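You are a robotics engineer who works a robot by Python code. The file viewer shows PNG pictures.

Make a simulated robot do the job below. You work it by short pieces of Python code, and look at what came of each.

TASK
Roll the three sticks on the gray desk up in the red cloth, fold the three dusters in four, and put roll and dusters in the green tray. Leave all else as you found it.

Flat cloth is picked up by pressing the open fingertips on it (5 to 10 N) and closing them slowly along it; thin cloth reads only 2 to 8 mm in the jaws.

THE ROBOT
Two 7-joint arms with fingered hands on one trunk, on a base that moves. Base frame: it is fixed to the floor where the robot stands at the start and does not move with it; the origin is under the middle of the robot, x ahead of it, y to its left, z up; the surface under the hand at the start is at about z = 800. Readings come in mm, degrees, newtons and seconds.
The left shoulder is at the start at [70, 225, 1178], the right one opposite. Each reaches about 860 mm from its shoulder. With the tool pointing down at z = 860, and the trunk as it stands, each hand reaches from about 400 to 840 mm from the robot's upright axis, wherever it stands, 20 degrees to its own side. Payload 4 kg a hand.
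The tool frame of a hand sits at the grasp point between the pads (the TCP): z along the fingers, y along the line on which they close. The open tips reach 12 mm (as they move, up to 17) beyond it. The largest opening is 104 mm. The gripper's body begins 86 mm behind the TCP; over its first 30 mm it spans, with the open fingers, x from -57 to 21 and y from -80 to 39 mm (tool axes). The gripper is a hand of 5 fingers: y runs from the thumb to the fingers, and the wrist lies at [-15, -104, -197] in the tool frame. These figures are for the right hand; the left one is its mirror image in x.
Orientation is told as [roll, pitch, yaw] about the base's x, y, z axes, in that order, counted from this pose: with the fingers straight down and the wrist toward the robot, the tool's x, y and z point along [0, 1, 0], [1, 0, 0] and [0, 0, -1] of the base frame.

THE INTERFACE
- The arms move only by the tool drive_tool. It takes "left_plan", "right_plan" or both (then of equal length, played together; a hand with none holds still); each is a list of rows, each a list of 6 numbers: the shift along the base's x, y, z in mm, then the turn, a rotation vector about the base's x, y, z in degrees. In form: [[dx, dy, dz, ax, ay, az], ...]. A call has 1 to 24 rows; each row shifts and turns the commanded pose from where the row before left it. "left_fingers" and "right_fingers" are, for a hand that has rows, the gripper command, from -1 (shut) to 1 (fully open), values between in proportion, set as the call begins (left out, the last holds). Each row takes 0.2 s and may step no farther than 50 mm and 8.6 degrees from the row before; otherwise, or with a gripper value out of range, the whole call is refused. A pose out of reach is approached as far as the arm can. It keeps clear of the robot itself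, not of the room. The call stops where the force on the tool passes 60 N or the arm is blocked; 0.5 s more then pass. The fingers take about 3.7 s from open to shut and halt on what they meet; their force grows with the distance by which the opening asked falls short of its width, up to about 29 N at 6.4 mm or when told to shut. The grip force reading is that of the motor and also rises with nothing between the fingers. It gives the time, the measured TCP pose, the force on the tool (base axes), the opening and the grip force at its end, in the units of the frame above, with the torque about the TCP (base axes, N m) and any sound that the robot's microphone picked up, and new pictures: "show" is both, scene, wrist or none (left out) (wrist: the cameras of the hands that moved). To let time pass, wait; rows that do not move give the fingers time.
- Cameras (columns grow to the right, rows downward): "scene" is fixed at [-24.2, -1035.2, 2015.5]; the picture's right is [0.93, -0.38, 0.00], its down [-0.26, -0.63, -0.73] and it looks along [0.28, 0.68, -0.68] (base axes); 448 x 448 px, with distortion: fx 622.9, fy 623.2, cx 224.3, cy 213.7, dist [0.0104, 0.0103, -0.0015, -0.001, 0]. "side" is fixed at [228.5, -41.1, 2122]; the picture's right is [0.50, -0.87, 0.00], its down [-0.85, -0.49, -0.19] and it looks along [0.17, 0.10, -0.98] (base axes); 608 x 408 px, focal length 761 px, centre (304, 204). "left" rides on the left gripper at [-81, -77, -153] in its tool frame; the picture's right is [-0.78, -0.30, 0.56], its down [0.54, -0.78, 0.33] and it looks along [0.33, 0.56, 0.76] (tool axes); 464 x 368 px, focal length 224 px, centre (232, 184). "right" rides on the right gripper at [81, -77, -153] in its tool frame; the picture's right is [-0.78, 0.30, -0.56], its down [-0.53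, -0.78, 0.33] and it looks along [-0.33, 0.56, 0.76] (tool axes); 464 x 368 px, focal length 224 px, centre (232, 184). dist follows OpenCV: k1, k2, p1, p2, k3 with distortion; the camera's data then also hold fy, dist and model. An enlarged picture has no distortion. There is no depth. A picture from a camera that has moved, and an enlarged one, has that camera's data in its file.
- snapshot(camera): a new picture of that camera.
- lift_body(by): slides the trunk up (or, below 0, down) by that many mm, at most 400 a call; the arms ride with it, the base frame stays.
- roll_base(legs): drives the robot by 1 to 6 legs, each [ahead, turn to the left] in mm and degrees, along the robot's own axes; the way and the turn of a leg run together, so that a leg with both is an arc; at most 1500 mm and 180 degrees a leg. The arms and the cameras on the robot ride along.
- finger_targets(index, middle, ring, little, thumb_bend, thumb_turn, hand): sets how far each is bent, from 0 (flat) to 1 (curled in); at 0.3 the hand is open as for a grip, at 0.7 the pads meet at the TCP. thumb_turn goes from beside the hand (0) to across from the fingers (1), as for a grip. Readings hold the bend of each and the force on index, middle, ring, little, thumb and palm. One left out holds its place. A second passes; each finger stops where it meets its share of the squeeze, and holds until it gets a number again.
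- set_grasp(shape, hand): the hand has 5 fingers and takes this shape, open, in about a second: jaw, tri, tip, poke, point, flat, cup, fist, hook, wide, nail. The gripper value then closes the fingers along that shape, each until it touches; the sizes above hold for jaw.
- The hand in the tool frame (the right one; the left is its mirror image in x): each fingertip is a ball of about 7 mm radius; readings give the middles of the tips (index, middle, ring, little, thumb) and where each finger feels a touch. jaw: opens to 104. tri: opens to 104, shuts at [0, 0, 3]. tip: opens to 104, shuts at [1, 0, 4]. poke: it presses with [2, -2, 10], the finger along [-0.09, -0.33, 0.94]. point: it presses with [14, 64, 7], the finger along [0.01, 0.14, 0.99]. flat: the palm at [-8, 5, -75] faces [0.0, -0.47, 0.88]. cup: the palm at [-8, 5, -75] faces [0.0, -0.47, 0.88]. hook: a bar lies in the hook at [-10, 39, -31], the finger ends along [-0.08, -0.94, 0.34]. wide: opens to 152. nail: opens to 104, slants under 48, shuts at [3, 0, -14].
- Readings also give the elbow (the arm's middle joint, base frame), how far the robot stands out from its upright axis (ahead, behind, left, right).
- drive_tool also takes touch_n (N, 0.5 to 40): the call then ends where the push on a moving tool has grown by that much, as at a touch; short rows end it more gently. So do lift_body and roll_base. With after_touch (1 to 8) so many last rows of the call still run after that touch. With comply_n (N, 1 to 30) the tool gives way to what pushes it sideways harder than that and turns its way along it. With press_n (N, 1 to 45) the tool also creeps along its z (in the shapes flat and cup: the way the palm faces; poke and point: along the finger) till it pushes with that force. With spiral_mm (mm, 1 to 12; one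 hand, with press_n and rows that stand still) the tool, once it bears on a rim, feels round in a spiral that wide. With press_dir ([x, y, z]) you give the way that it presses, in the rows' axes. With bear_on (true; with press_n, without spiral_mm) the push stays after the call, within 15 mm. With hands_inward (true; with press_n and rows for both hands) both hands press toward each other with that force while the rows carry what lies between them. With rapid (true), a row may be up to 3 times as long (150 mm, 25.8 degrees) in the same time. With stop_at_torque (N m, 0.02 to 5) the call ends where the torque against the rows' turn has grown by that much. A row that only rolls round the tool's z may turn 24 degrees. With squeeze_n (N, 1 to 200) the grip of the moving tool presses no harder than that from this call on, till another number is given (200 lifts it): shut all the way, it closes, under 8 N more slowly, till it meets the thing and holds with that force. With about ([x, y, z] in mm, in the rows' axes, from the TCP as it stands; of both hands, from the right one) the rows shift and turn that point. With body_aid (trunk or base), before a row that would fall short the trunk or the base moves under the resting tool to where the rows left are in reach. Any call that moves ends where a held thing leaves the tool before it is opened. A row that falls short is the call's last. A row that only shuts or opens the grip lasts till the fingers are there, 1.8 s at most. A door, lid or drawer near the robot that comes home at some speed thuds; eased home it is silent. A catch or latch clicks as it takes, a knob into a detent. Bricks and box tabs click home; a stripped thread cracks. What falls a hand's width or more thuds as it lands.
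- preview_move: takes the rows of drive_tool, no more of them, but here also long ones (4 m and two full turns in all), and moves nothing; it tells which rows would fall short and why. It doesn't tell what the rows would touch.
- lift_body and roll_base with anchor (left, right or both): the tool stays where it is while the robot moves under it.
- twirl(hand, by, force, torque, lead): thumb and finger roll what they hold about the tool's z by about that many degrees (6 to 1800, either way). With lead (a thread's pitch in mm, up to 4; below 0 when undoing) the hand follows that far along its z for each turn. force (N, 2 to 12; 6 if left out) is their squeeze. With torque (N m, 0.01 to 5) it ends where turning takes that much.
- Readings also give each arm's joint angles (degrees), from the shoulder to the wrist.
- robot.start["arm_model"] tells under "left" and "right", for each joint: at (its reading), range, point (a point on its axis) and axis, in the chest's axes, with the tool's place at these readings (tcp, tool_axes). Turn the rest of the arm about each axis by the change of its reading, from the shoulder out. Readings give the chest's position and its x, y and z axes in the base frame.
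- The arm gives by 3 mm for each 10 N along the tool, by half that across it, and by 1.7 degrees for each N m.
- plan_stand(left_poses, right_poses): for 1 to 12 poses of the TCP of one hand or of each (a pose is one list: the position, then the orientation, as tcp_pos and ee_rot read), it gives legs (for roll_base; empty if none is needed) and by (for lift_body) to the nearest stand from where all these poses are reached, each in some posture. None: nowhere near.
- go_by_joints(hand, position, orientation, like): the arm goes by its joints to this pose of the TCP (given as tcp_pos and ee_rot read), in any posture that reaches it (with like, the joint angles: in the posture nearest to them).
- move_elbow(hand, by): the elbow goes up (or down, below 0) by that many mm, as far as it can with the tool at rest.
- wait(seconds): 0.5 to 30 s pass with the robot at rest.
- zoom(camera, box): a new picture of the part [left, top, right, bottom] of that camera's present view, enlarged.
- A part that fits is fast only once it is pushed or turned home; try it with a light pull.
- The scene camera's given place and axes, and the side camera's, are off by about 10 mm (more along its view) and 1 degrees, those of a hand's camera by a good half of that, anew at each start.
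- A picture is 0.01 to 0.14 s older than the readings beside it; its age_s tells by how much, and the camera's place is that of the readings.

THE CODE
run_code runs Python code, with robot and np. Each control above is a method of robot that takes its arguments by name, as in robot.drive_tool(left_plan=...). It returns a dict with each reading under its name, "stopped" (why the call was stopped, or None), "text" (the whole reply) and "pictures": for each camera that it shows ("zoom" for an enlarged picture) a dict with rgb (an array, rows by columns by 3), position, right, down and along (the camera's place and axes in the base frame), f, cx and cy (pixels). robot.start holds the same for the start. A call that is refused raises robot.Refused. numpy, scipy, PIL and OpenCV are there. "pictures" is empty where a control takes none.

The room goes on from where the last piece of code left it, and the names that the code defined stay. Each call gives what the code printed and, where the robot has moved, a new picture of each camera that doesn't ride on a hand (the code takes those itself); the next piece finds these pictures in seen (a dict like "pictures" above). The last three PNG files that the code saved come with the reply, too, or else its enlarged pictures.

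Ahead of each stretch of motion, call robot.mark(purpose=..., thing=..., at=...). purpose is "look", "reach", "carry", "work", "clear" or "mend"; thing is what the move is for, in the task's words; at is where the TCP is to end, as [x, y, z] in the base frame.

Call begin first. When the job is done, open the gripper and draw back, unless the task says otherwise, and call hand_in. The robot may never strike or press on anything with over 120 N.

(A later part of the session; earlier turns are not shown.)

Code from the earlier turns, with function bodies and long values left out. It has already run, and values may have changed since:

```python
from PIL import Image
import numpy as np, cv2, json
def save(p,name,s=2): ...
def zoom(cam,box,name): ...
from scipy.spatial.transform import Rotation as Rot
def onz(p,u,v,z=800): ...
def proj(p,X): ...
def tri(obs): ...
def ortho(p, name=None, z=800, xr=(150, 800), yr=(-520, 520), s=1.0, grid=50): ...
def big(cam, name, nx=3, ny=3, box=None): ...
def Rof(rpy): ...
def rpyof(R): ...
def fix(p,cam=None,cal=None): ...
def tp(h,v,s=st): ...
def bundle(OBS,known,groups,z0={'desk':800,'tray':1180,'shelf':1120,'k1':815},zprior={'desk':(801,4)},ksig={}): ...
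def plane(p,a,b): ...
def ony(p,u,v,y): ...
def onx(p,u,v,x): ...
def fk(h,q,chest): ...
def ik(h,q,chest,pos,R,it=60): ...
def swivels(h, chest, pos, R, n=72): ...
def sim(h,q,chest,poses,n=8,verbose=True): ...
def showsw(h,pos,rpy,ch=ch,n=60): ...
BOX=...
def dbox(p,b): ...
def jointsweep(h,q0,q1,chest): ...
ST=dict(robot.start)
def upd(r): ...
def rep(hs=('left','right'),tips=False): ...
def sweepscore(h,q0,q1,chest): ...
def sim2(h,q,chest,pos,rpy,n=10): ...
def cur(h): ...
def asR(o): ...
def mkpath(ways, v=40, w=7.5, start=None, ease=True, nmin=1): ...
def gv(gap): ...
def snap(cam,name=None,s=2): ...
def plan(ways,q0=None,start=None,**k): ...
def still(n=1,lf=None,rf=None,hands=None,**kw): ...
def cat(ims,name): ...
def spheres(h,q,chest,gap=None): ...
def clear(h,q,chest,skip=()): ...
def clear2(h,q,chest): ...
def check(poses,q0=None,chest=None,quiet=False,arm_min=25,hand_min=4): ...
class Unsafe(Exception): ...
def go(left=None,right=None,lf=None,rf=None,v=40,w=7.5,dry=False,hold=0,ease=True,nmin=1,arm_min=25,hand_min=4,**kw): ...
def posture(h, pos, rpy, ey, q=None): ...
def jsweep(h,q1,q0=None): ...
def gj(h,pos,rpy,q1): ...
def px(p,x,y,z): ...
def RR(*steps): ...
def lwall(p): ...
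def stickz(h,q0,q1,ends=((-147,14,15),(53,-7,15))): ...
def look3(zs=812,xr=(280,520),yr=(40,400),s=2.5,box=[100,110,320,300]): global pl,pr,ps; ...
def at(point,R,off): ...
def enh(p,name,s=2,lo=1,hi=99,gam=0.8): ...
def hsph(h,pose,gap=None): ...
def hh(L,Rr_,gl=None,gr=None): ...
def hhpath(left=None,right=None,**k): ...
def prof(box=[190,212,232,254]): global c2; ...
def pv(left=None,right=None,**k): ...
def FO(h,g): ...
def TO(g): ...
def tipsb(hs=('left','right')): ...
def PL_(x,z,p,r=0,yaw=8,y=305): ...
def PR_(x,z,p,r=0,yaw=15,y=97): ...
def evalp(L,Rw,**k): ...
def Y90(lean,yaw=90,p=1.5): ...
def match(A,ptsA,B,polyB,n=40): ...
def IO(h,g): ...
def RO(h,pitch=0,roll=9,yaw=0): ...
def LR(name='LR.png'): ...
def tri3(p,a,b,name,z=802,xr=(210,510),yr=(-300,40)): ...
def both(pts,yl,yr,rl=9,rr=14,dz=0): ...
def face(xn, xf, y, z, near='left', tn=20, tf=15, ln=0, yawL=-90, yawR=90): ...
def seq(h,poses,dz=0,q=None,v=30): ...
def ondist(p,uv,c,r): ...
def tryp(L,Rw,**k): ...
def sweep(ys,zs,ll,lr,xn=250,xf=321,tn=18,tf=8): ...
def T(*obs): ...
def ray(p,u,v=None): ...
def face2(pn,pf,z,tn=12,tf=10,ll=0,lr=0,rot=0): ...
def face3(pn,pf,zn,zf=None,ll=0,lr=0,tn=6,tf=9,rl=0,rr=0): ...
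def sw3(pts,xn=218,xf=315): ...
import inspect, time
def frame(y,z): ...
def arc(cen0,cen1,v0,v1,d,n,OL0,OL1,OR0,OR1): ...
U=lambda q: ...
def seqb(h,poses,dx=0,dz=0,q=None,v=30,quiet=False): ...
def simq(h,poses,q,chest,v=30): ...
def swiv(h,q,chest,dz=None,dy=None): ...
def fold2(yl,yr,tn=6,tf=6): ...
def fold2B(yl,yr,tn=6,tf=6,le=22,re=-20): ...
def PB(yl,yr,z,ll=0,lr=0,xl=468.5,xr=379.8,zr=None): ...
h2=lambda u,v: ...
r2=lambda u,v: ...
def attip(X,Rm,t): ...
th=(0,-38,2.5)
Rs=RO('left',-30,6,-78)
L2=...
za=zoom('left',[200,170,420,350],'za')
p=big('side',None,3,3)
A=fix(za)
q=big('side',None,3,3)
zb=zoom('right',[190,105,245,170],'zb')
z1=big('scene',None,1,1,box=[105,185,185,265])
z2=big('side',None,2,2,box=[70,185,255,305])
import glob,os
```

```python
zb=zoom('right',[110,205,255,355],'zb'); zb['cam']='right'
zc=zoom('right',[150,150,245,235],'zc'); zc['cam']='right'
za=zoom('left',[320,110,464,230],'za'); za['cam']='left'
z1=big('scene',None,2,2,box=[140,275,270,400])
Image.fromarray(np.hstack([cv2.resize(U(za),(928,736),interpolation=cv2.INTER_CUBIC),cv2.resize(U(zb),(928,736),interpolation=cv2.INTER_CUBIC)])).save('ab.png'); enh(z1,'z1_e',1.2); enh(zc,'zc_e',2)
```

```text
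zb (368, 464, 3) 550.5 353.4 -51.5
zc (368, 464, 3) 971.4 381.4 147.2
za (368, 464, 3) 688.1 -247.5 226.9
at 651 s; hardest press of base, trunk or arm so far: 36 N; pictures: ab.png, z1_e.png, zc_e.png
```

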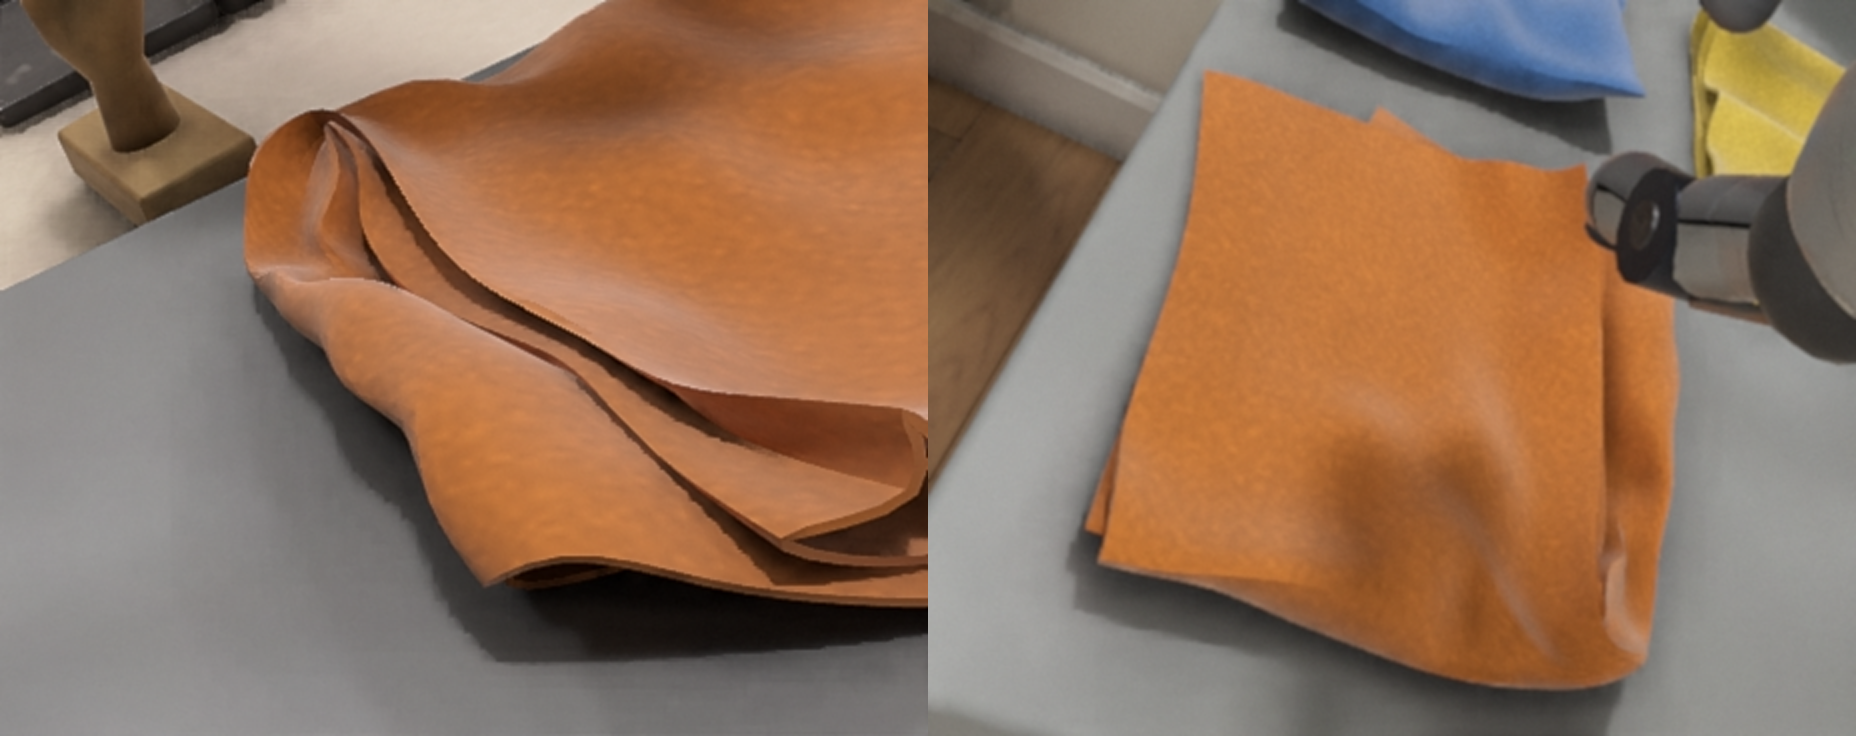

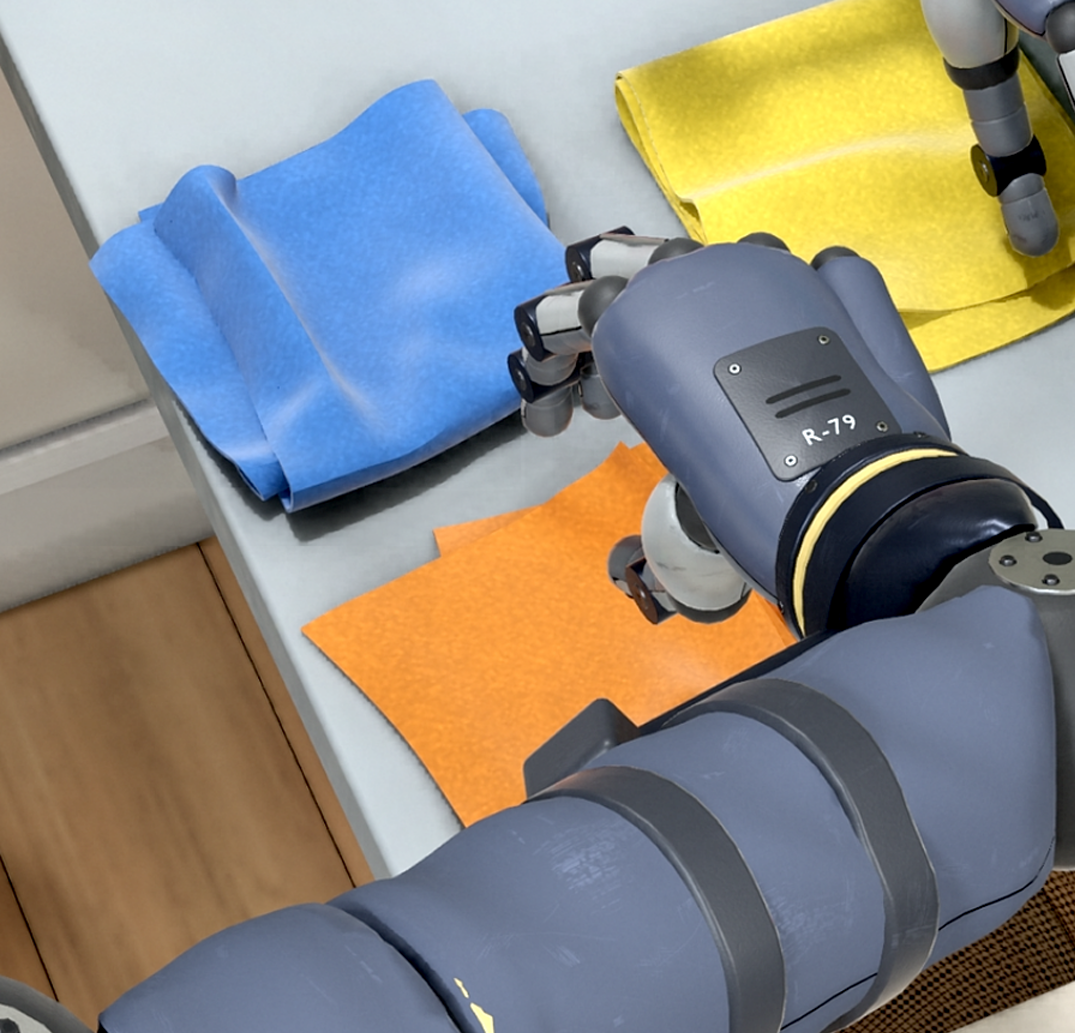

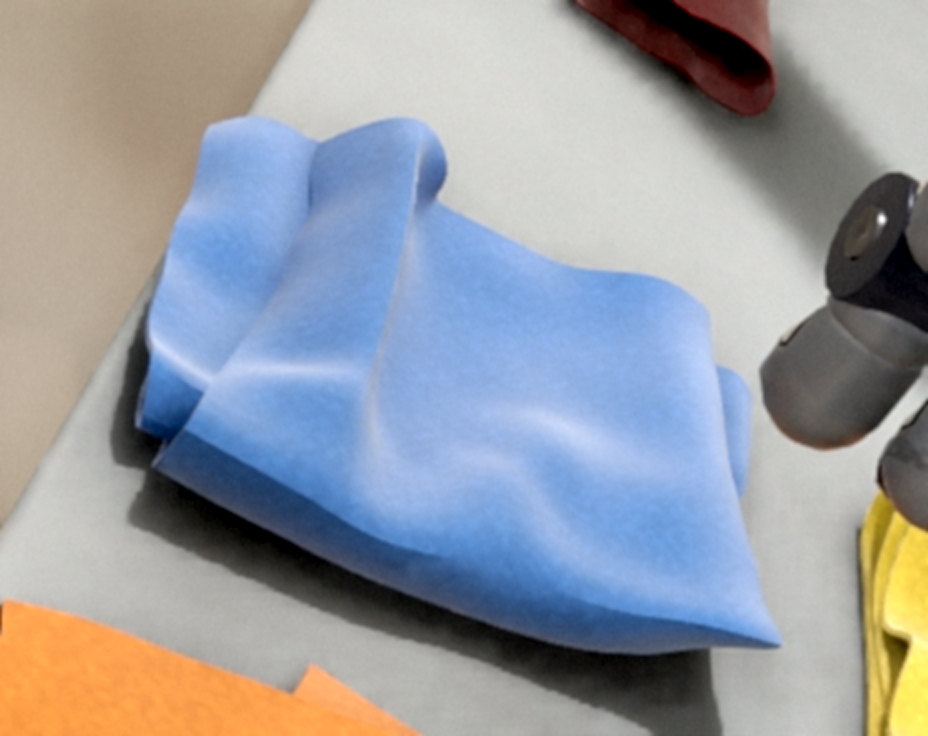

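```python
A=fix(za); print('stamp',onz(A,145/2,225/2,752),onz(A,60/2,175/2,752),onz(A,255/2,175/2,752))
print('far corner',T((za,(250/2,270/2)),(zb,((1645-928)/2,662/2))),T((za,(325/2,110/2)),(zb,((1607-928)/2,620/2))))
BOX['stamp']=([270,-500,750],[370,-400,835])
ch=np.array(ST['chest position']); qL=np.array(ST['left_joint angles']); qR=np.array(ST['right_joint angles'])
for lean,yaw in [(-35,90),(-45,90),(-55,90),(-45,80),(-55,75)]:
    Rm=RO('right',lean,6,yaw)
    for dz in (0,-60):
        q=swiv('right',qR,ch,dz=dz); q,i=simq('right',[((280,-350,870),Rm),((283,-335,828),Rm),((283,-295,826),Rm),((290,-290,1000),RO('right',-25,6,85))],q,ch); print(lean,yaw,dz,i)
P1=[((450,-170,890),RO('left',-28,6,-70)),((420,-60,920),RO('left',-15,6,-30)),((380,40,930),RO('left',-5,6,10))]
P2=[((320,170,915),RO('left',-2,4,12)),((272,255,880),RO('left',-1,6,4)),((272,255,815),RO('left',-1,6,4)),((290,230,1000),RO('left',-20,6,4))]
q,i=simq('left',P1,qL,ch); print(i,fk('left',q,ch)[2][3],q)
for dy in (0,-60,-120,-180):
    q2=swiv('left',q,ch,dy=dy); e0=fk('left',q2,ch)[2][3].round(0); q3,i=simq('left',P2,q2,ch); print(dy,e0,i,q3.round(0))
```

```text
stamp [ 358.9 -416.   752. ] [ 373.1 -465.4  752. ] [ 331.  -416.2  752. ]
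far corner (array([ 349.4, -291.7,  804.9]), [0.6, 0.6]) (array([ 328.8, -297.3,  823.8]), [0.5, 0.5])
-35 90 0 {'arm': (85, 'stamp'), 'hand': (2, 'hand10', 'stamp'), 'mg': (7, 5), 'er': 0.0, 'ey': -504}
-35 90 -60 {'arm': (72, 'stamp'), 'hand': (2, 'hand10', 'stamp'), 'mg': (21, 6), 'er': 0.0, 'ey': -485}
-45 90 0 {'arm': (50, 'stamp'), 'hand': (-1, 'hand10', 'stamp'), 'mg': (3, 5), 'er': 0.0, 'ey': -483}
-45 90 -60 {'arm': (41, 'stamp'), 'hand': (-1, 'hand10', 'stamp'), 'mg': (12, 6), 'er': 0.0, 'ey': -467}
-55 90 0 {'arm': (15, 'stamp'), 'hand': (-19, 'hand13', 'stamp'), 'mg': (0, 5), 'er': 0.0, 'ey': -450}
-55 90 -60 {'arm': (9, 'stamp'), 'hand': (-19, 'hand13', 'stamp'), 'mg': (1, 6), 'er': 0.0, 'ey': -438}
-45 80 0 {'arm': (62, 'stamp'), 'hand': (-1, 'hand10', 'stamp'), 'mg': (2, 5), 'er': 0.0, 'ey': -501}
-45 80 -60 {'arm': (57, 'stamp'), 'hand': (-1, 'hand10', 'stamp'), 'mg': (14, 5), 'er': 0.0, 'ey': -486}
-55 75 0 {'arm': (47, 'stamp'), 'hand': (-19, 'hand13', 'stamp'), 'mg': (0, 5), 'er': 0.0, 'ey': -483}
-55 75 -60 {'arm': (46, 'stamp'), 'hand': (-19, 'hand13', 'stamp'), 'mg': (7, 5), 'er': 0.0, 'ey': -474}
{'arm': (-29, 'lwall'), 'hand': (75, 'hand10', 'desk'), 'mg': (2, 3), 'er': 168.0, 'ey': 406} [ 204.3  406.1 1235.3] [  96.9   35.3 -145.5  120.6  160.7   57.2  -23.7]
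0 [ 204.  406. 1235.] {'arm': (-163, 'lwall'), 'hand': (26, 'hand10', 'desk'), 'mg': (2, 3), 'er': 126.5, 'ey': 539} [ 104.   74. -145.  142.  161.   61.  -61.]
-60 [ 208.  400. 1240.] {'arm': (-163, 'lwall'), 'hand': (26, 'hand10', 'desk'), 'mg': (0, 3), 'er': 126.9, 'ey': 538} [ 106.   74. -147.  142.  161.   61.  -61.]
-120 [ 208.  400. 1240.] {'arm': (-163, 'lwall'), 'hand': (26, 'hand10', 'desk'), 'mg': (0, 3), 'er': 126.9, 'ey': 538} [ 106.   74. -147.  142.  161.   61.  -61.]
-180 [ 208.  400. 1240.] {'arm': (-163, 'lwall'), 'hand': (26, 'hand10', 'desk'), 'mg': (0, 3), 'er': 126.9, 'ey': 538} [ 106.   74. -147.  142.  161.   61.  -61.]
at 651 s; hardest press of base, trunk or arm so far: 36 N; pictures: none, as the robot has not moved
```

```python
BOX['stamp']=([322,-472,750],[382,-410,828])
for (x,y,z,pi) in [(440,-100,890,-25),(420,-40,900,-20)]:
    q1,i=simq('left',[((x,y,z),RO('left',pi,6,-72))],qL,ch); print(y,i,fk('left',q1,ch)[2][3].round(0),q1.round(0))
    for dz in (-60,-100,-130):
        q2=swiv('left',q1,ch,dz=dz); e0=fk('left',q2,ch)[2][3].round(0)
        for mids in ([((400,0,920),RO('left',-15,6,-25)),((350,90,925),RO('left',-5,4,12))],):
            q3,i=simq('left',mids+[((300,200,900),RO('left',-2,4,10)),((272,255,870),RO('left',-1,6,4)),((272,255,815),RO('left',-1,6,4))],q2,ch); print('  ',dz,e0,i,q3.round(0),fk('left',q3,ch)[2][3].round(0))
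```

```text
-100 {'arm': (69, 'lwall'), 'hand': (64, 'hand10', 'desk'), 'mg': (21, 2), 'er': 0.0, 'ey': 308} [ 218.  308. 1082.] [ 64.  18. -83.  70. 117. -30. -52.]
   -60 [ 187.  286. 1022.] {'arm': (-142, 'lwall'), 'hand': (49, 'hand10', 'desk'), 'mg': (9, 4), 'er': 0.0, 'ey': 516} [  1.  60. -35. 127.  16. -60.  64.] [ -51.  506. 1046.]
   -100 [158. 243. 982.] {'arm': (-25, 'lwall'), 'hand': (49, 'hand10', 'desk'), 'mg': (9, 4), 'er': 0.0, 'ey': 399} [-14.  30.  -5. 127.  17. -70.  29.] [-121.  389.  936.]
   -130 [128. 169. 961.] {'arm': (112, 'desk'), 'hand': (49, 'hand10', 'desk'), 'mg': (5, 2), 'er': 0.0, 'ey': 217} [-11.  -3.  14. 127.  11. -79.  -7.] [-117.  211.  892.]
-40 {'arm': (15, 'lwall'), 'hand': (64, 'hand10', 'desk'), 'mg': (21, 2), 'er': 0.0, 'ey': 362} [ 209.  362. 1110.] [ 69.  28. -88.  81. 113. -31. -43.]
   -60 [ 184.  348. 1050.] {'arm': (-154, 'lwall'), 'hand': (49, 'hand10', 'desk'), 'mg': (9, 4), 'er': 0.0, 'ey': 529} [ 12.  66. -49. 127.  15. -58.  73.] [ -27.  520. 1077.]
   -100 [ 165.  324. 1010.] {'arm': (-114, 'lwall'), 'hand': (49, 'hand10', 'desk'), 'mg': (9, 4), 'er': 0.0, 'ey': 488} [ -7.  51. -22. 127.  17. -63.  52.] [ -81.  477. 1005.]
   -130 [147. 291. 980.] {'arm': (-33, 'lwall'), 'hand': (49, 'hand10', 'desk'), 'mg': (9, 4), 'er': 0.0, 'ey': 406} [-14.  32.  -6. 127.  17. -70.  30.] [-119.  397.  940.]
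at 651 s; hardest press of base, trunk or arm so far: 36 N; pictures: none, as the robot has not moved
```

```python
B=fix(zb)
for uv in [(1100,562),(1200,590),(1300,628),(1400,668),(1500,687),(1600,683),(1645,662)]: print(uv,onz(B,(uv[0]-928)/2,uv[1]/2,812).round(1),onz(B,(uv[0]-928)/2,uv[1]/2,822).round(1))
BOX['tray_f']=([493,-220,1188],[503,336,1229]); BOX['tray_r']=([493,-221,1188],[698,-213,1229]); BOX['tray_l']=([490,329,1188],[698,338,1229]); BOX['tray_b']=([689,-220,1188],[698,338,1229])
up=ch+[0,0,224]
# right
q=swiv('right',qR,ch,dz=-60); Rm=RO('right',-40,6,88)
q,i=simq('right',[((280,-335,865),Rm),((283,-322,828),Rm),((283,-295,826),Rm),((290,-270,930),RO('right',-35,9,75)),((330,-200,1050),RO('right',-35,12,20))],q,ch); print('R pick',i,q.round(0))
for y in (-140,-10):
    q2,i=simq('right',[((400,y,1370),RO('right',-45,9,0)),((675,y,1360),RO('right',-45,9,0)),((680,y,1315),RO('right',-45,9,0)),((610,y,1260),RO('right',-25,9,0)),((555,y,1222),RO('right',-8,9,0))],q,up); print('R place',y,i,q2.round(0),fk('right',q2,up)[2][3].round(0))
# left
q1,i=simq('left',[((440,-100,890),RO('left',-25,6,-72))],qL,ch)
for dz in (-110,-120):
    q2=swiv('left',q1,ch,dz=dz)
    q3,i=simq('left',[((400,0,920),RO('left',-15,6,-25)),((350,90,925),RO('left',-5,4,12)),((300,200,900),RO('left',-2,4,10)),((272,255,870),RO('left',-1,6,4)),((272,255,815),RO('left',-1,6,4))],q2,ch); print('L pick',dz,i,q3.round(0),fk('left',q3,ch)[2][3].round(0))
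    q4,i=simq('left',[((280,245,870),RO('left',-8,6,4)),((360,190,1030),RO('left',-30,6,2))],q3,ch); print('  lift',i,q4.round(0),fk('left',q4,ch)[2][3].round(0))
    q5,i=simq('left',[((430,188,1320),RO('left',-30,6,0)),((620,188,1290),RO('left',-30,6,0)),((620,188,1245),RO('left',-30,6,0)),((570,188,1206),RO('left',-1,6,0))],q4,up); print('  place',i,q5.round(0),fk('left',q5,up)[2][3].round(0))
```

```text
(1100, 562) [ 234.1 -312.5  812. ] [ 232.8 -317.1  822. ]
(1200, 590) [ 251.9 -311.3  812. ] [ 249.8 -316.   822. ]
(1300, 628) [ 271.3 -311.6  812. ] [ 268.2 -316.3  822. ]
(1400, 668) [ 291.7 -312.2  812. ] [ 287.7 -316.9  822. ]
(1500, 687) [ 312.6 -309.5  812. ] [ 307.6 -314.3  822. ]
(1600, 683) [ 334.7 -302.6  812. ] [ 328.7 -307.7  822. ]
(1645, 662) [ 345.3 -295.7  812. ] [ 338.8 -301.1  822. ]
R pick {'arm': (93, 'stamp'), 'hand': (30, 'hand13', 'stamp'), 'mg': (0, 5), 'er': 0.0, 'ey': -481} [-41. 102.  19. 138. 164.  25. -65.]
R place -140 {'arm': (196, 'tray_r'), 'hand': (-7, 'hand2', 'tray_r'), 'mg': (0, 5), 'er': 102.6, 'ey': -408} [-65. 144.  32.  89. 164.   7. -19.] [ 183. -411. 1543.]
R place -10 {'arm': (197, 'tray_r'), 'hand': (-8, 'hand4', 'tray_f'), 'mg': (0, 4), 'er': 166.8, 'ey': -398} [-66. 146.  38.  97. 164.  14. -18.] [ 190. -400. 1544.]
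L pick -110 {'arm': (30, 'lwall'), 'hand': (49, 'hand10', 'desk'), 'mg': (9, 4), 'er': 0.0, 'ey': 343} [-14.  19.   1. 127.  16. -73.  17.] [-129.  335.  912.]
  lift {'arm': (39, 'lwall'), 'hand': (63, 'hand10', 'desk'), 'mg': (1, 4), 'er': 0.0, 'ey': 334} [  8.  14.  -8. 141.   3. -80.  20.] [ -5. 303. 905.]
  place {'arm': (73, 'lwall'), 'hand': (4, 'hand1', 'shelf'), 'mg': (5, 4), 'er': 0.0, 'ey': 302} [ 50.   8. -12.  74.  15. -84.  12.] [ 193.  267. 1250.]
L pick -120 {'arm': (112, 'desk'), 'hand': (49, 'hand10', 'desk'), 'mg': (9, 2), 'er': 0.0, 'ey': 243} [-12.   1.  11. 127.  12. -78.  -2.] [-123.  236.  892.]
  lift {'arm': (118, 'lwall'), 'hand': (63, 'hand10', 'desk'), 'mg': (1, 4), 'er': 0.0, 'ey': 235} [  7.  -3.   0. 141.   1. -81.   1.] [-10. 206. 894.]
  place {'arm': (105, 'tray_f'), 'hand': (4, 'hand1', 'shelf'), 'mg': (5, 4), 'er': 0.0, 'ey': 216} [ 50.  -2.   2.  74.   3. -86.   2.] [ 193.  216. 1244.]
at 651 s; hardest press of base, trunk or arm so far: 36 N; pictures: none, as the robot has not moved
```

```python
for dz in (0,-60,-100):
  q=swiv('right',qR,ch,dz=dz); Rm=RO('right',-40,6,88)
  q1,i=simq('right',[((280,-335,865),Rm),((283,-322,828),Rm),((283,-295,826),Rm)],q,ch); print('R pick',dz,i,q1.round(0))
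  for W in ([((290,-265,890),RO('right',-20,6,88)),((310,-240,960),RO('right',-5,9,75)),((350,-210,1000),RO('right',-10,14,30)),((380,-190,1020),RO('right',-20,14,0))],):
    q2,i=simq('right',W,q1,ch); print('   lift',i,q2.round(0),fk('right',q2,ch)[2][3].round(0))
    for y in (-140,):
        q3,i=simq('right',[((420,y,1370),RO('right',-40,9,0)),((665,y,1365),RO('right',-45,9,0)),((675,y,1315),RO('right',-45,9,0)),((610,y,1260),RO('right',-25,9,0)),((555,y,1222),RO('right',-8,9,0))],q2,up); print('   place',y,i,q3.round(0),fk('right',q3,up)[2][3].round(0))
```

```text
R pick 0 {'arm': (99, 'stamp'), 'hand': (29, 'hand13', 'stamp'), 'mg': (2, 5), 'er': 0.0, 'ey': -500} [  44.   60.  -77.   64.  161.  -82. -119.]
   lift {'arm': (118, 'stamp'), 'hand': (43, 'hand10', 'desk'), 'mg': (6, 5), 'er': 0.0, 'ey': -510} [ 73.  68. -84. 132.  26. -56.  85.] [  67. -523. 1179.]
   place -140 {'arm': (129, 'tray_r'), 'hand': (-2, 'hand1', 'bwall'), 'mg': (8, 4), 'er': 0.0, 'ey': -374} [ 85.  36. -91.  85.  52. -53.  64.] [ 206. -405. 1420.]
R pick -60 {'arm': (90, 'stamp'), 'hand': (29, 'hand13', 'stamp'), 'mg': (22, 6), 'er': 0.0, 'ey': -480} [  24.   53.  -39.   64.  139.  -88. -108.]
   lift {'arm': (109, 'stamp'), 'hand': (43, 'hand10', 'desk'), 'mg': (12, 4), 'er': 0.0, 'ey': -491} [ 40.  61. -46. 132.  28. -64.  68.] [  52. -507. 1096.]
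   place -140 {'arm': (115, 'tray_r'), 'hand': (-2, 'hand1', 'bwall'), 'mg': (8, 4), 'er': 0.0, 'ey': -347} [ 65.  31. -58.  85.  40. -67.  49.] [ 195. -383. 1327.]
R pick -100 {'arm': (86, 'stamp'), 'hand': (29, 'hand13', 'stamp'), 'mg': (17, 6), 'er': 0.0, 'ey': -461} [  18.   47.  -23.   64.  128.  -94. -103.]
   lift {'arm': (103, 'stamp'), 'hand': (43, 'hand10', 'desk'), 'mg': (12, 4), 'er': 0.0, 'ey': -471} [ 29.  53. -31. 132.  28. -69.  58.] [  44. -483. 1046.]
   place -140 {'arm': (111, 'tray_r'), 'hand': (-2, 'hand1', 'bwall'), 'mg': (8, 4), 'er': 0.0, 'ey': -330} [ 58.  27. -47.  85.  35. -71.  42.] [ 191. -363. 1296.]
at 651 s; hardest press of base, trunk or arm so far: 36 N; pictures: none, as the robot has not moved
```

```python
robot.mark(purpose='reach',thing='orange duster (its crease)',at=[283,-300,828])
upd(robot.move_elbow(hand='right',by=-60))
Rm=RO('right',-40,6,88)
Lw=[((456,-180,875),RO('left',-29,6,-77)),((440,-100,890),RO('left',-25,6,-72))]
Rw=[((279,-305,895),RO('right',-35,6,89)),((282,-325,850),Rm)]
print(evalp(Lw,Rw))
r=go(Lw,Rw,rf=gv(40),v=22)
rep(tips=True); tipsb(['right'])
zb0=zb
zb=zoom('right',[110,150,300,330],'zb'); zb['cam']='right'; enh(zb,'zb_e',2)
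za=zoom('left',[290,90,464,230],'za'); za['cam']='left'; enh(za,'za_e',2)
```

```text
{'left': (70, 70, 308, 19, np.float64(0.0)), 'right': (115, 42, -492, 23, np.float64(0.0)), 'hh': (141, 7, 3)}
t 654.0 stopped None chest [-141.4, -0.3, 1219.6]
left [439.8, -100.4, 890.3] [-5.8, -25.2, -72.2] F [0.9, -1.5, -0.5] gap 59.1 grip 0.0 ff [0.1, 0.0, 0.0, 0.1, 0.0, 0.0] 
   q [65.6, 18.2, -85.7, 69.8, 120.4, -28.4, -53.6] elbow [220.0, 309.0, 1089.0] clear 69 ('fore0.0', 'lwall')
   tips [[-8.9, 37.8, 3.8], [9.0, 36.9, 4.1], [24.7, -6.7, -54.7], [36.0, -9.4, -62.1], [0.1, -38.2, 2.9]] bend [0.47, 0.47, 0.95, 0.96, 0.48, 1.0]
right [282.2, -324.5, 850.5] [5.9, -39.8, 88.0] F [1.7, 0.6, 4.1] gap 38.9 grip 0.0 ff [0.0, 0.1, 0.0, 0.1, 0.0, 0.1] 
   q [24.6, 55.7, -37.4, 63.0, 140.1, -92.1, -106.6] elbow [24.0, -491.0, 1048.0] clear 43 ('hand10', 'stamp')
   tips [[8.2, 26.7, 3.8], [-7.5, 27.4, 4.2], [-24.7, -7.2, -55.6], [-37.5, -8.0, -61.7], [-0.3, -28.3, 2.9]] bend [0.55, 0.55, 0.95, 0.96, 0.55, 1.0]
right [[274.4, -301.8, 865.3], [290.1, -300.5, 864.2], [311.1, -364.8, 886.4], [324.3, -369.0, 889.6], [281.5, -344.4, 830.1]]
zb (368, 464, 3) 458.7 287.2 69.5
za (368, 464, 3) 589.8 -145.8 247.1
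at 654 s; hardest press of base, trunk or arm so far: 36 N; pictures: scene, side, zb_e.png, za.png, za_e.png
```

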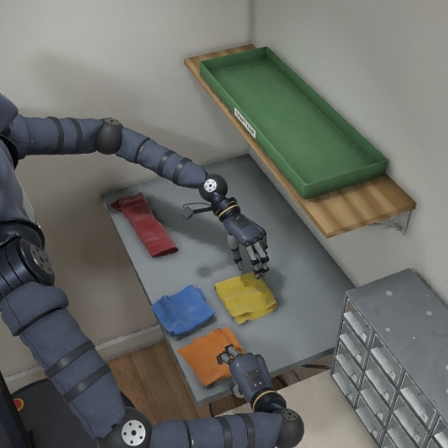

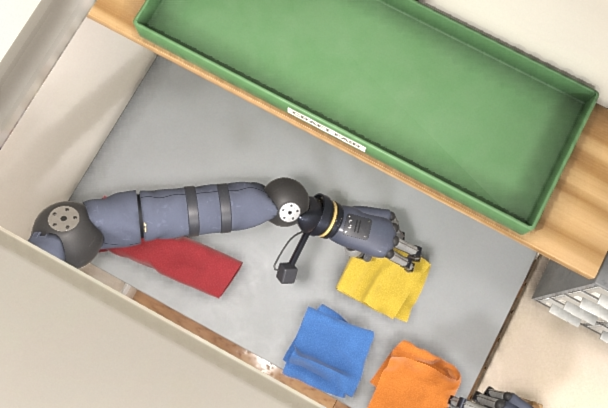

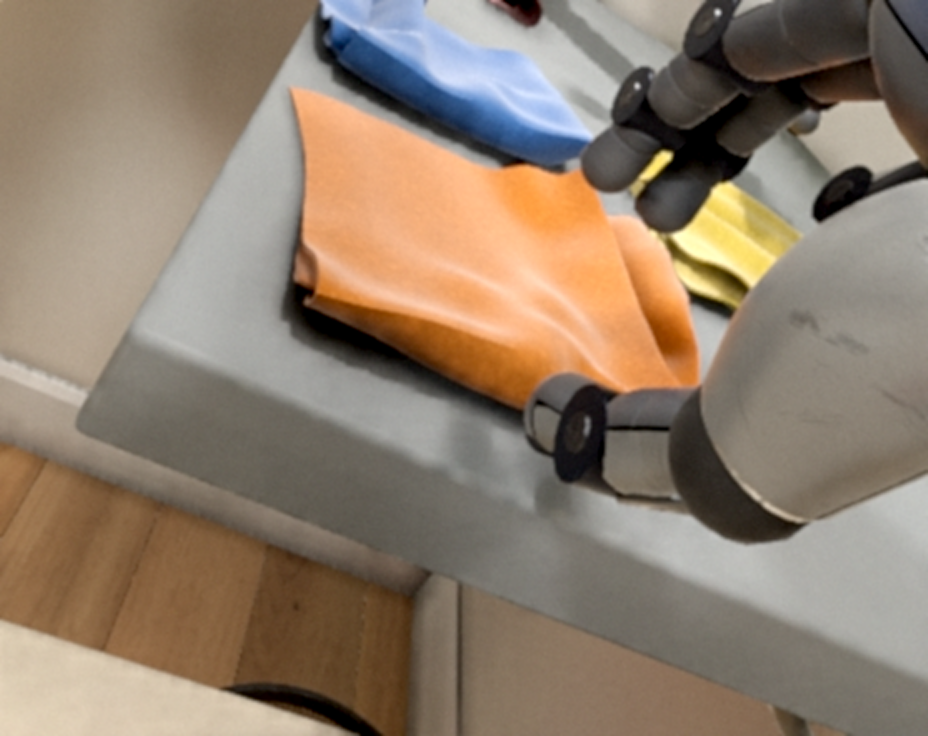

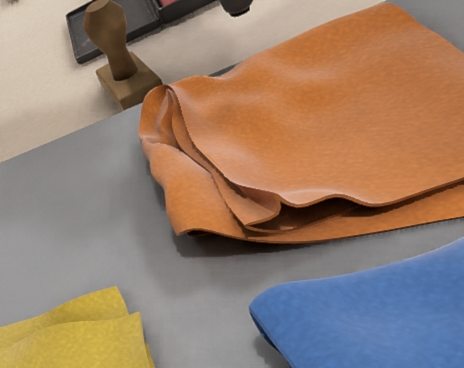

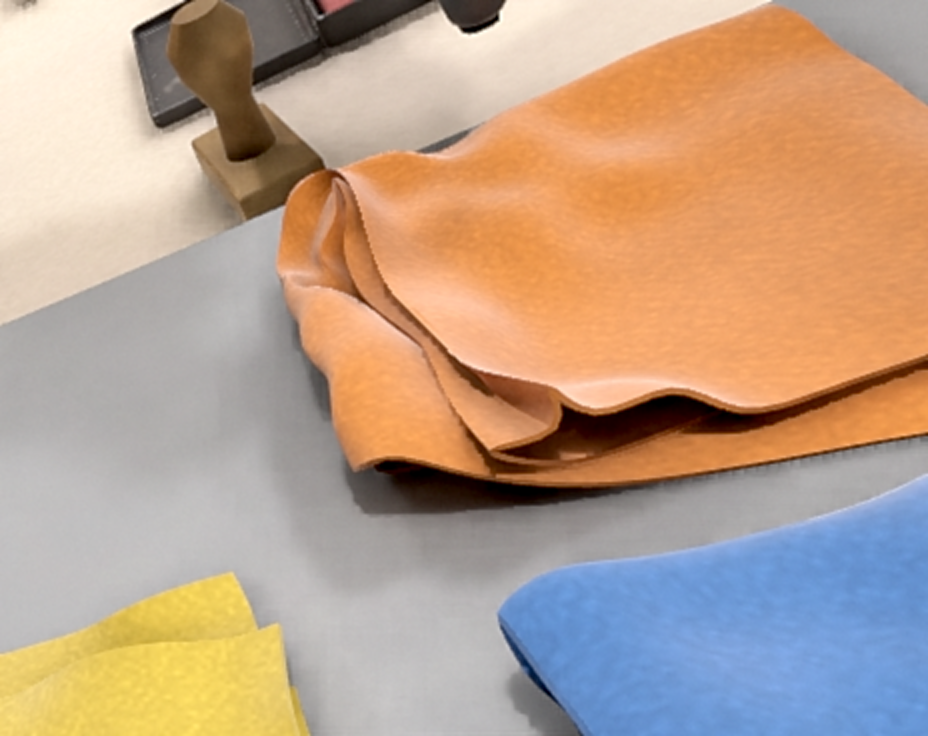

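```python
B=fix(zb); B0=fix(zb0); print(B['position'],B0['position'])
print('near corner',T((zb,(304/2,303/2)),(zb0,((1100-928)/2,562/2))))
e0=np.array([(1100,562),(1200,590),(1300,628),(1400,668),(1500,687),(1600,683),(1645,662)]); e0=(e0-[928,0])/2
match(B,np.array([(340,320),(380,342),(420,363),(460,385),(500,404)])/2,B0,e0)
ortho(B,'o1.png',z=800,xr=(200,340),yr=(-345,-240),s=7,grid=10)
```

```text
[ 208.  -486.2  918.1] [ 206.1 -412.1 1025.2]
near corner (array([ 234.2, -309.8,  806.4]), [0.7, 0.7])
(np.float64(170.0), np.float64(160.0)) [107. 287.] [ 242.3 -309.2  806. ] [0.0, 0.0]
(np.float64(190.0), np.float64(171.0)) [135. 295.] [ 253.  -307.8  804.5] [0.0, 0.0]
(np.float64(210.0), np.float64(181.5)) [160. 304.] [ 263.4 -307.6  803.9] [0.1, 0.1]
(np.float64(230.0), np.float64(192.5)) [187. 315.] [ 274.6 -307.4  803.1] [0.1, 0.1]
(np.float64(250.0), np.float64(202.0)) [213. 325.] [ 285.4 -307.9  803.4] [0.1, 0.1]
at 654 s; hardest press of base, trunk or arm so far: 36 N; pictures: o1.png
```

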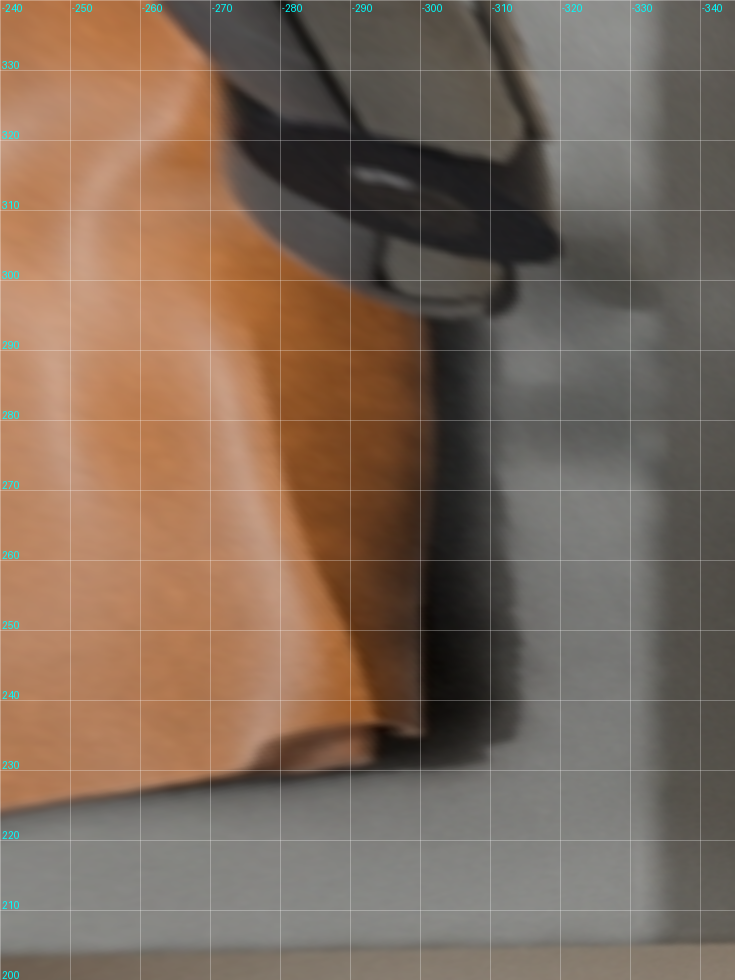

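```python
Rm=RO('right',-12,1,89); fg=(0,21,3.8)
G=attip((285,-283,819),Rm,fg); print(G[0], G[0]+Rm@np.array([0,-21.5,3]))
Rw=[((283,-312,846),RO('right',-26,4,89)),(G[0]+[0,0,12],Rm),G]
print(evalp(None,Rw))
r=go(None,Rw,rf=gv(28),v=12,w=5,hand_min=0)
r=still(5,hands=['right'],press_n=6,press_dir=[0,0,-1])
rep(['right'],tips=True); tipsb(['right'])
zb=zoom('right',[140,150,300,310],'zb'); zb['cam']='right'; enh(zb,'zb_e',2)
za=zoom('left',[290,60,464,200],'za'); za['cam']='left'; enh(za,'za_e',2)
```

```text
[ 284.7 -304.3  818.4] [ 284.3 -324.7  810.9]
{'right': (123, 47, -496, 26, np.float64(0.0))}
{'left_mean force': [0.79, -1.46, -0.74], 'right_mean force': [1.46, 0.45, 4.7], 'right_touch': [None, None, None, None, [4.1, -23.7, 11.8]], 'hardest press of base, trunk or arm so far': '36 N', 'stops so far': 2}
t 657.4 stopped None chest [-141.7, 0.1, 1219.6]
right [284.8, -304.6, 816.9] [1.1, -12.2, 89.1] F [1.1, 0.7, 5.7] gap 27.9 grip 0.0 ff [0.0, 0.0, 0.0, 0.0, 2.9, 0.0] 
   q [24.8, 62.5, -42.7, 86.7, 116.8, -68.6, -90.4] elbow [10.0, -511.0, 1076.0] clear 60 ('hand10', 'stamp')
   tips [[8.0, 20.8, 3.8], [-8.3, 21.5, 4.3], [-24.7, -7.2, -55.6], [-35.8, -9.0, -62.1], [-0.2, -20.7, 3.5]] bend [0.59, 0.59, 0.95, 0.96, 0.59, 1.0]
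right [[277.1, -283.4, 817.7], [293.4, -282.8, 817.1], [310.3, -323.7, 869.2], [321.4, -327.0, 875.0], [284.6, -324.1, 809.1]]
zb (368, 464, 3) 516.1 259.6 78.2
za (368, 464, 3) 589.8 -145.8 325.9
at 657 s; hardest press of base, trunk or arm so far: 36 N; pictures: scene, side, zb_e.png, za.png, za_e.png
```

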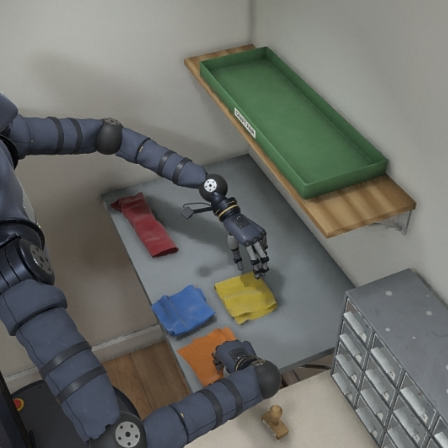

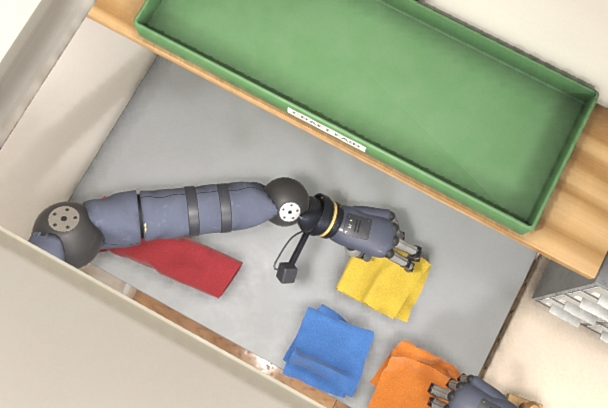

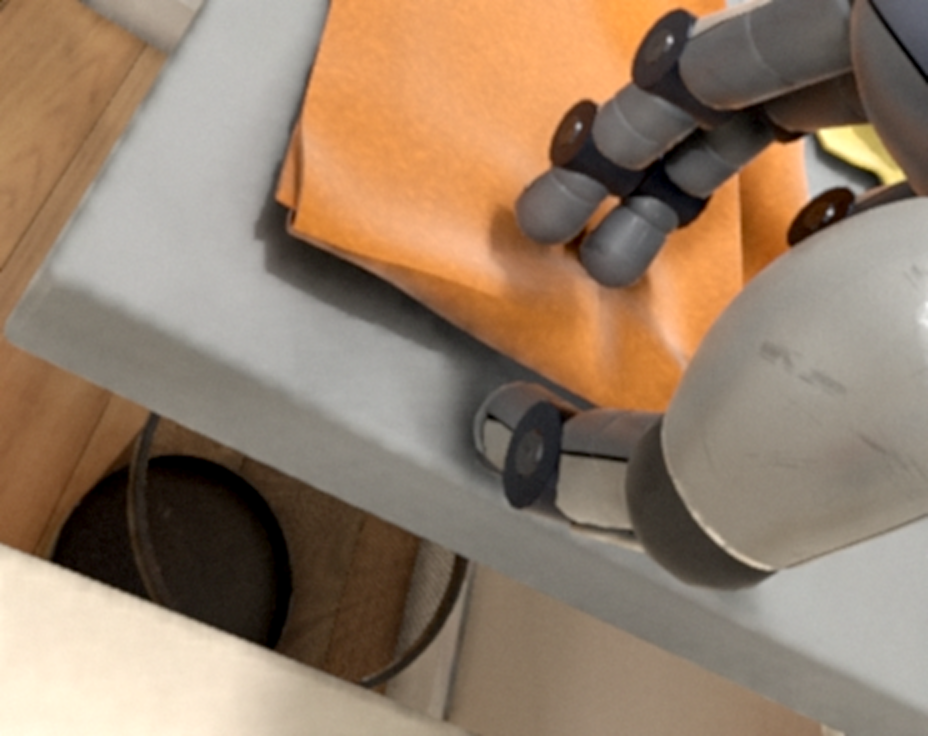

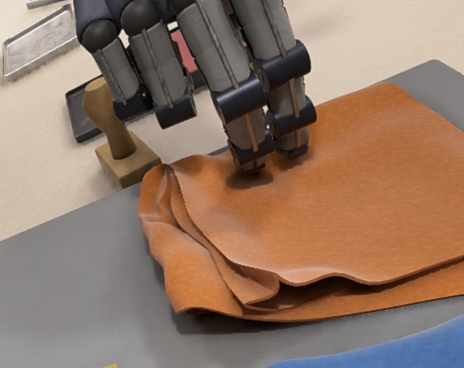

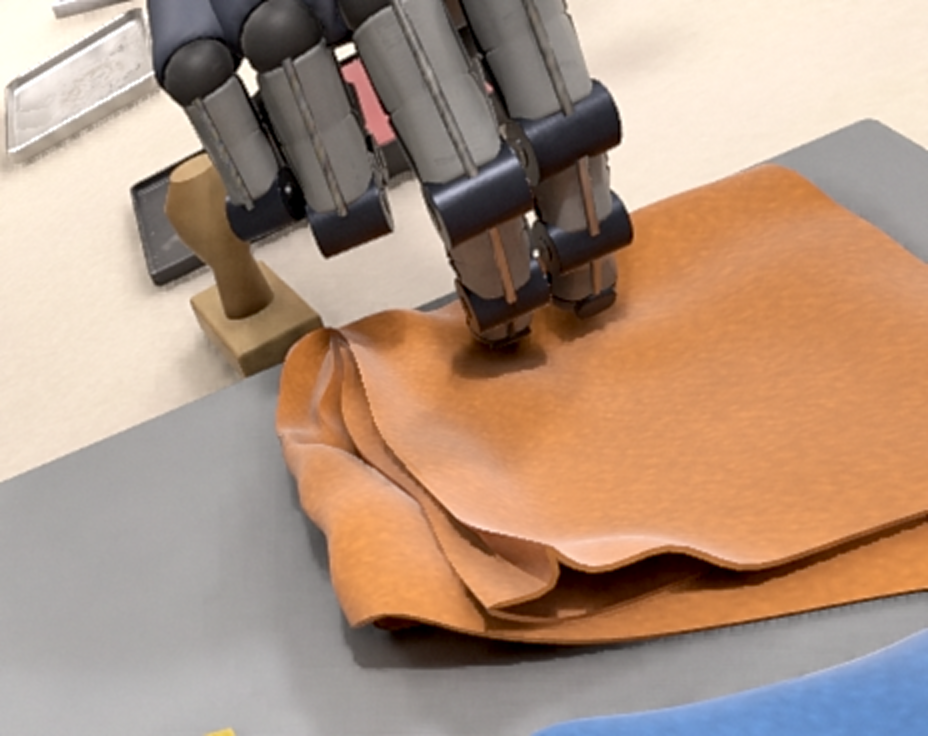

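```python
p,R=cur('right'); R=asR(R); tb=p+R@np.array(ST['right_fingertips'][4]); R2=RO('right',-5,1,89)
p2=tb+[0,0,0.3]-R2@np.array(ST['right_fingertips'][4]); rv=np.degrees(Rot.from_matrix(R2@R.T).as_rotvec())
rows=[list((p2-p)/2)+list(rv/2)]*2+[[0]*6]*3
r=upd(robot.drive_tool(right_plan=rows,press_n=7,press_dir=[0,0,-1])); rep(['right']); tipsb(['right'])
yv=R2[:,1]
rows=[list(yv*2.8)+[0,0,0]]*6+[[0]*6]*3
r=upd(robot.drive_tool(right_plan=rows,right_fingers=-1,squeeze_n=16,press_n=6,press_dir=[0,0,-1]))
rep(['right'],tips=True); tipsb(['right'])
zb=zoom('right',[140,150,300,310],'zb'); zb['cam']='right'; enh(zb,'zb_e',2)
za=zoom('left',[290,60,464,200],'za'); za['cam']='left'; enh(za,'za_e',2)
```

```text
t 658.9 stopped None chest [-141.7, 0.2, 1219.6]
right [285.7, -303.8, 814.6] [1.0, -4.9, 89.0] F [1.3, -1.2, 6.3] gap 27.1 grip 0.1 ff [0.0, 0.1, 0.1, 0.0, 3.4, 0.1] 
   q [27.3, 63.0, -45.3, 91.2, 108.3, -66.6, -82.4] elbow [15.0, -513.0, 1082.0] clear 66 ('hand4', 'table')
right [[278.0, -282.6, 812.7], [294.2, -282.4, 812.9], [311.2, -316.1, 868.9], [322.3, -318.7, 875.1], [284.9, -326.6, 809.9]]
t 661.3 stopped None chest [-141.8, 0.0, 1219.5]
right [285.6, -287.2, 815.6] [0.9, -5.0, 89.0] F [1.1, -1.2, 5.5] gap 0.0 grip 15.5 ff [0.1, 0.0, 0.0, 0.0, 0.1, 0.0] 
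   q [27.6, 62.1, -45.7, 93.2, 106.6, -65.4, -79.8] elbow [18.0, -510.0, 1078.0] clear 80 ('hand10', 'stamp')
   tips [[10.6, 0.9, 4.0], [-7.4, 3.2, 3.2], [-25.1, -7.6, -61.1], [-36.0, -7.0, -66.6], [0.1, -11.2, 3.7]] bend [0.7, 0.71, 0.99, 1.0, 0.7, 1.0]
right [[275.0, -285.8, 811.9], [293.0, -283.9, 812.6], [311.4, -300.5, 875.4], [322.4, -300.6, 880.8], [285.3, -298.0, 810.9]]
zb (368, 464, 3) 516.1 259.6 78.2
za (368, 464, 3) 589.8 -145.8 325.9
at 661 s; hardest press of base, trunk or arm so far: 36 N; pictures: scene, side, zb_e.png, za.png, za_e.png
```

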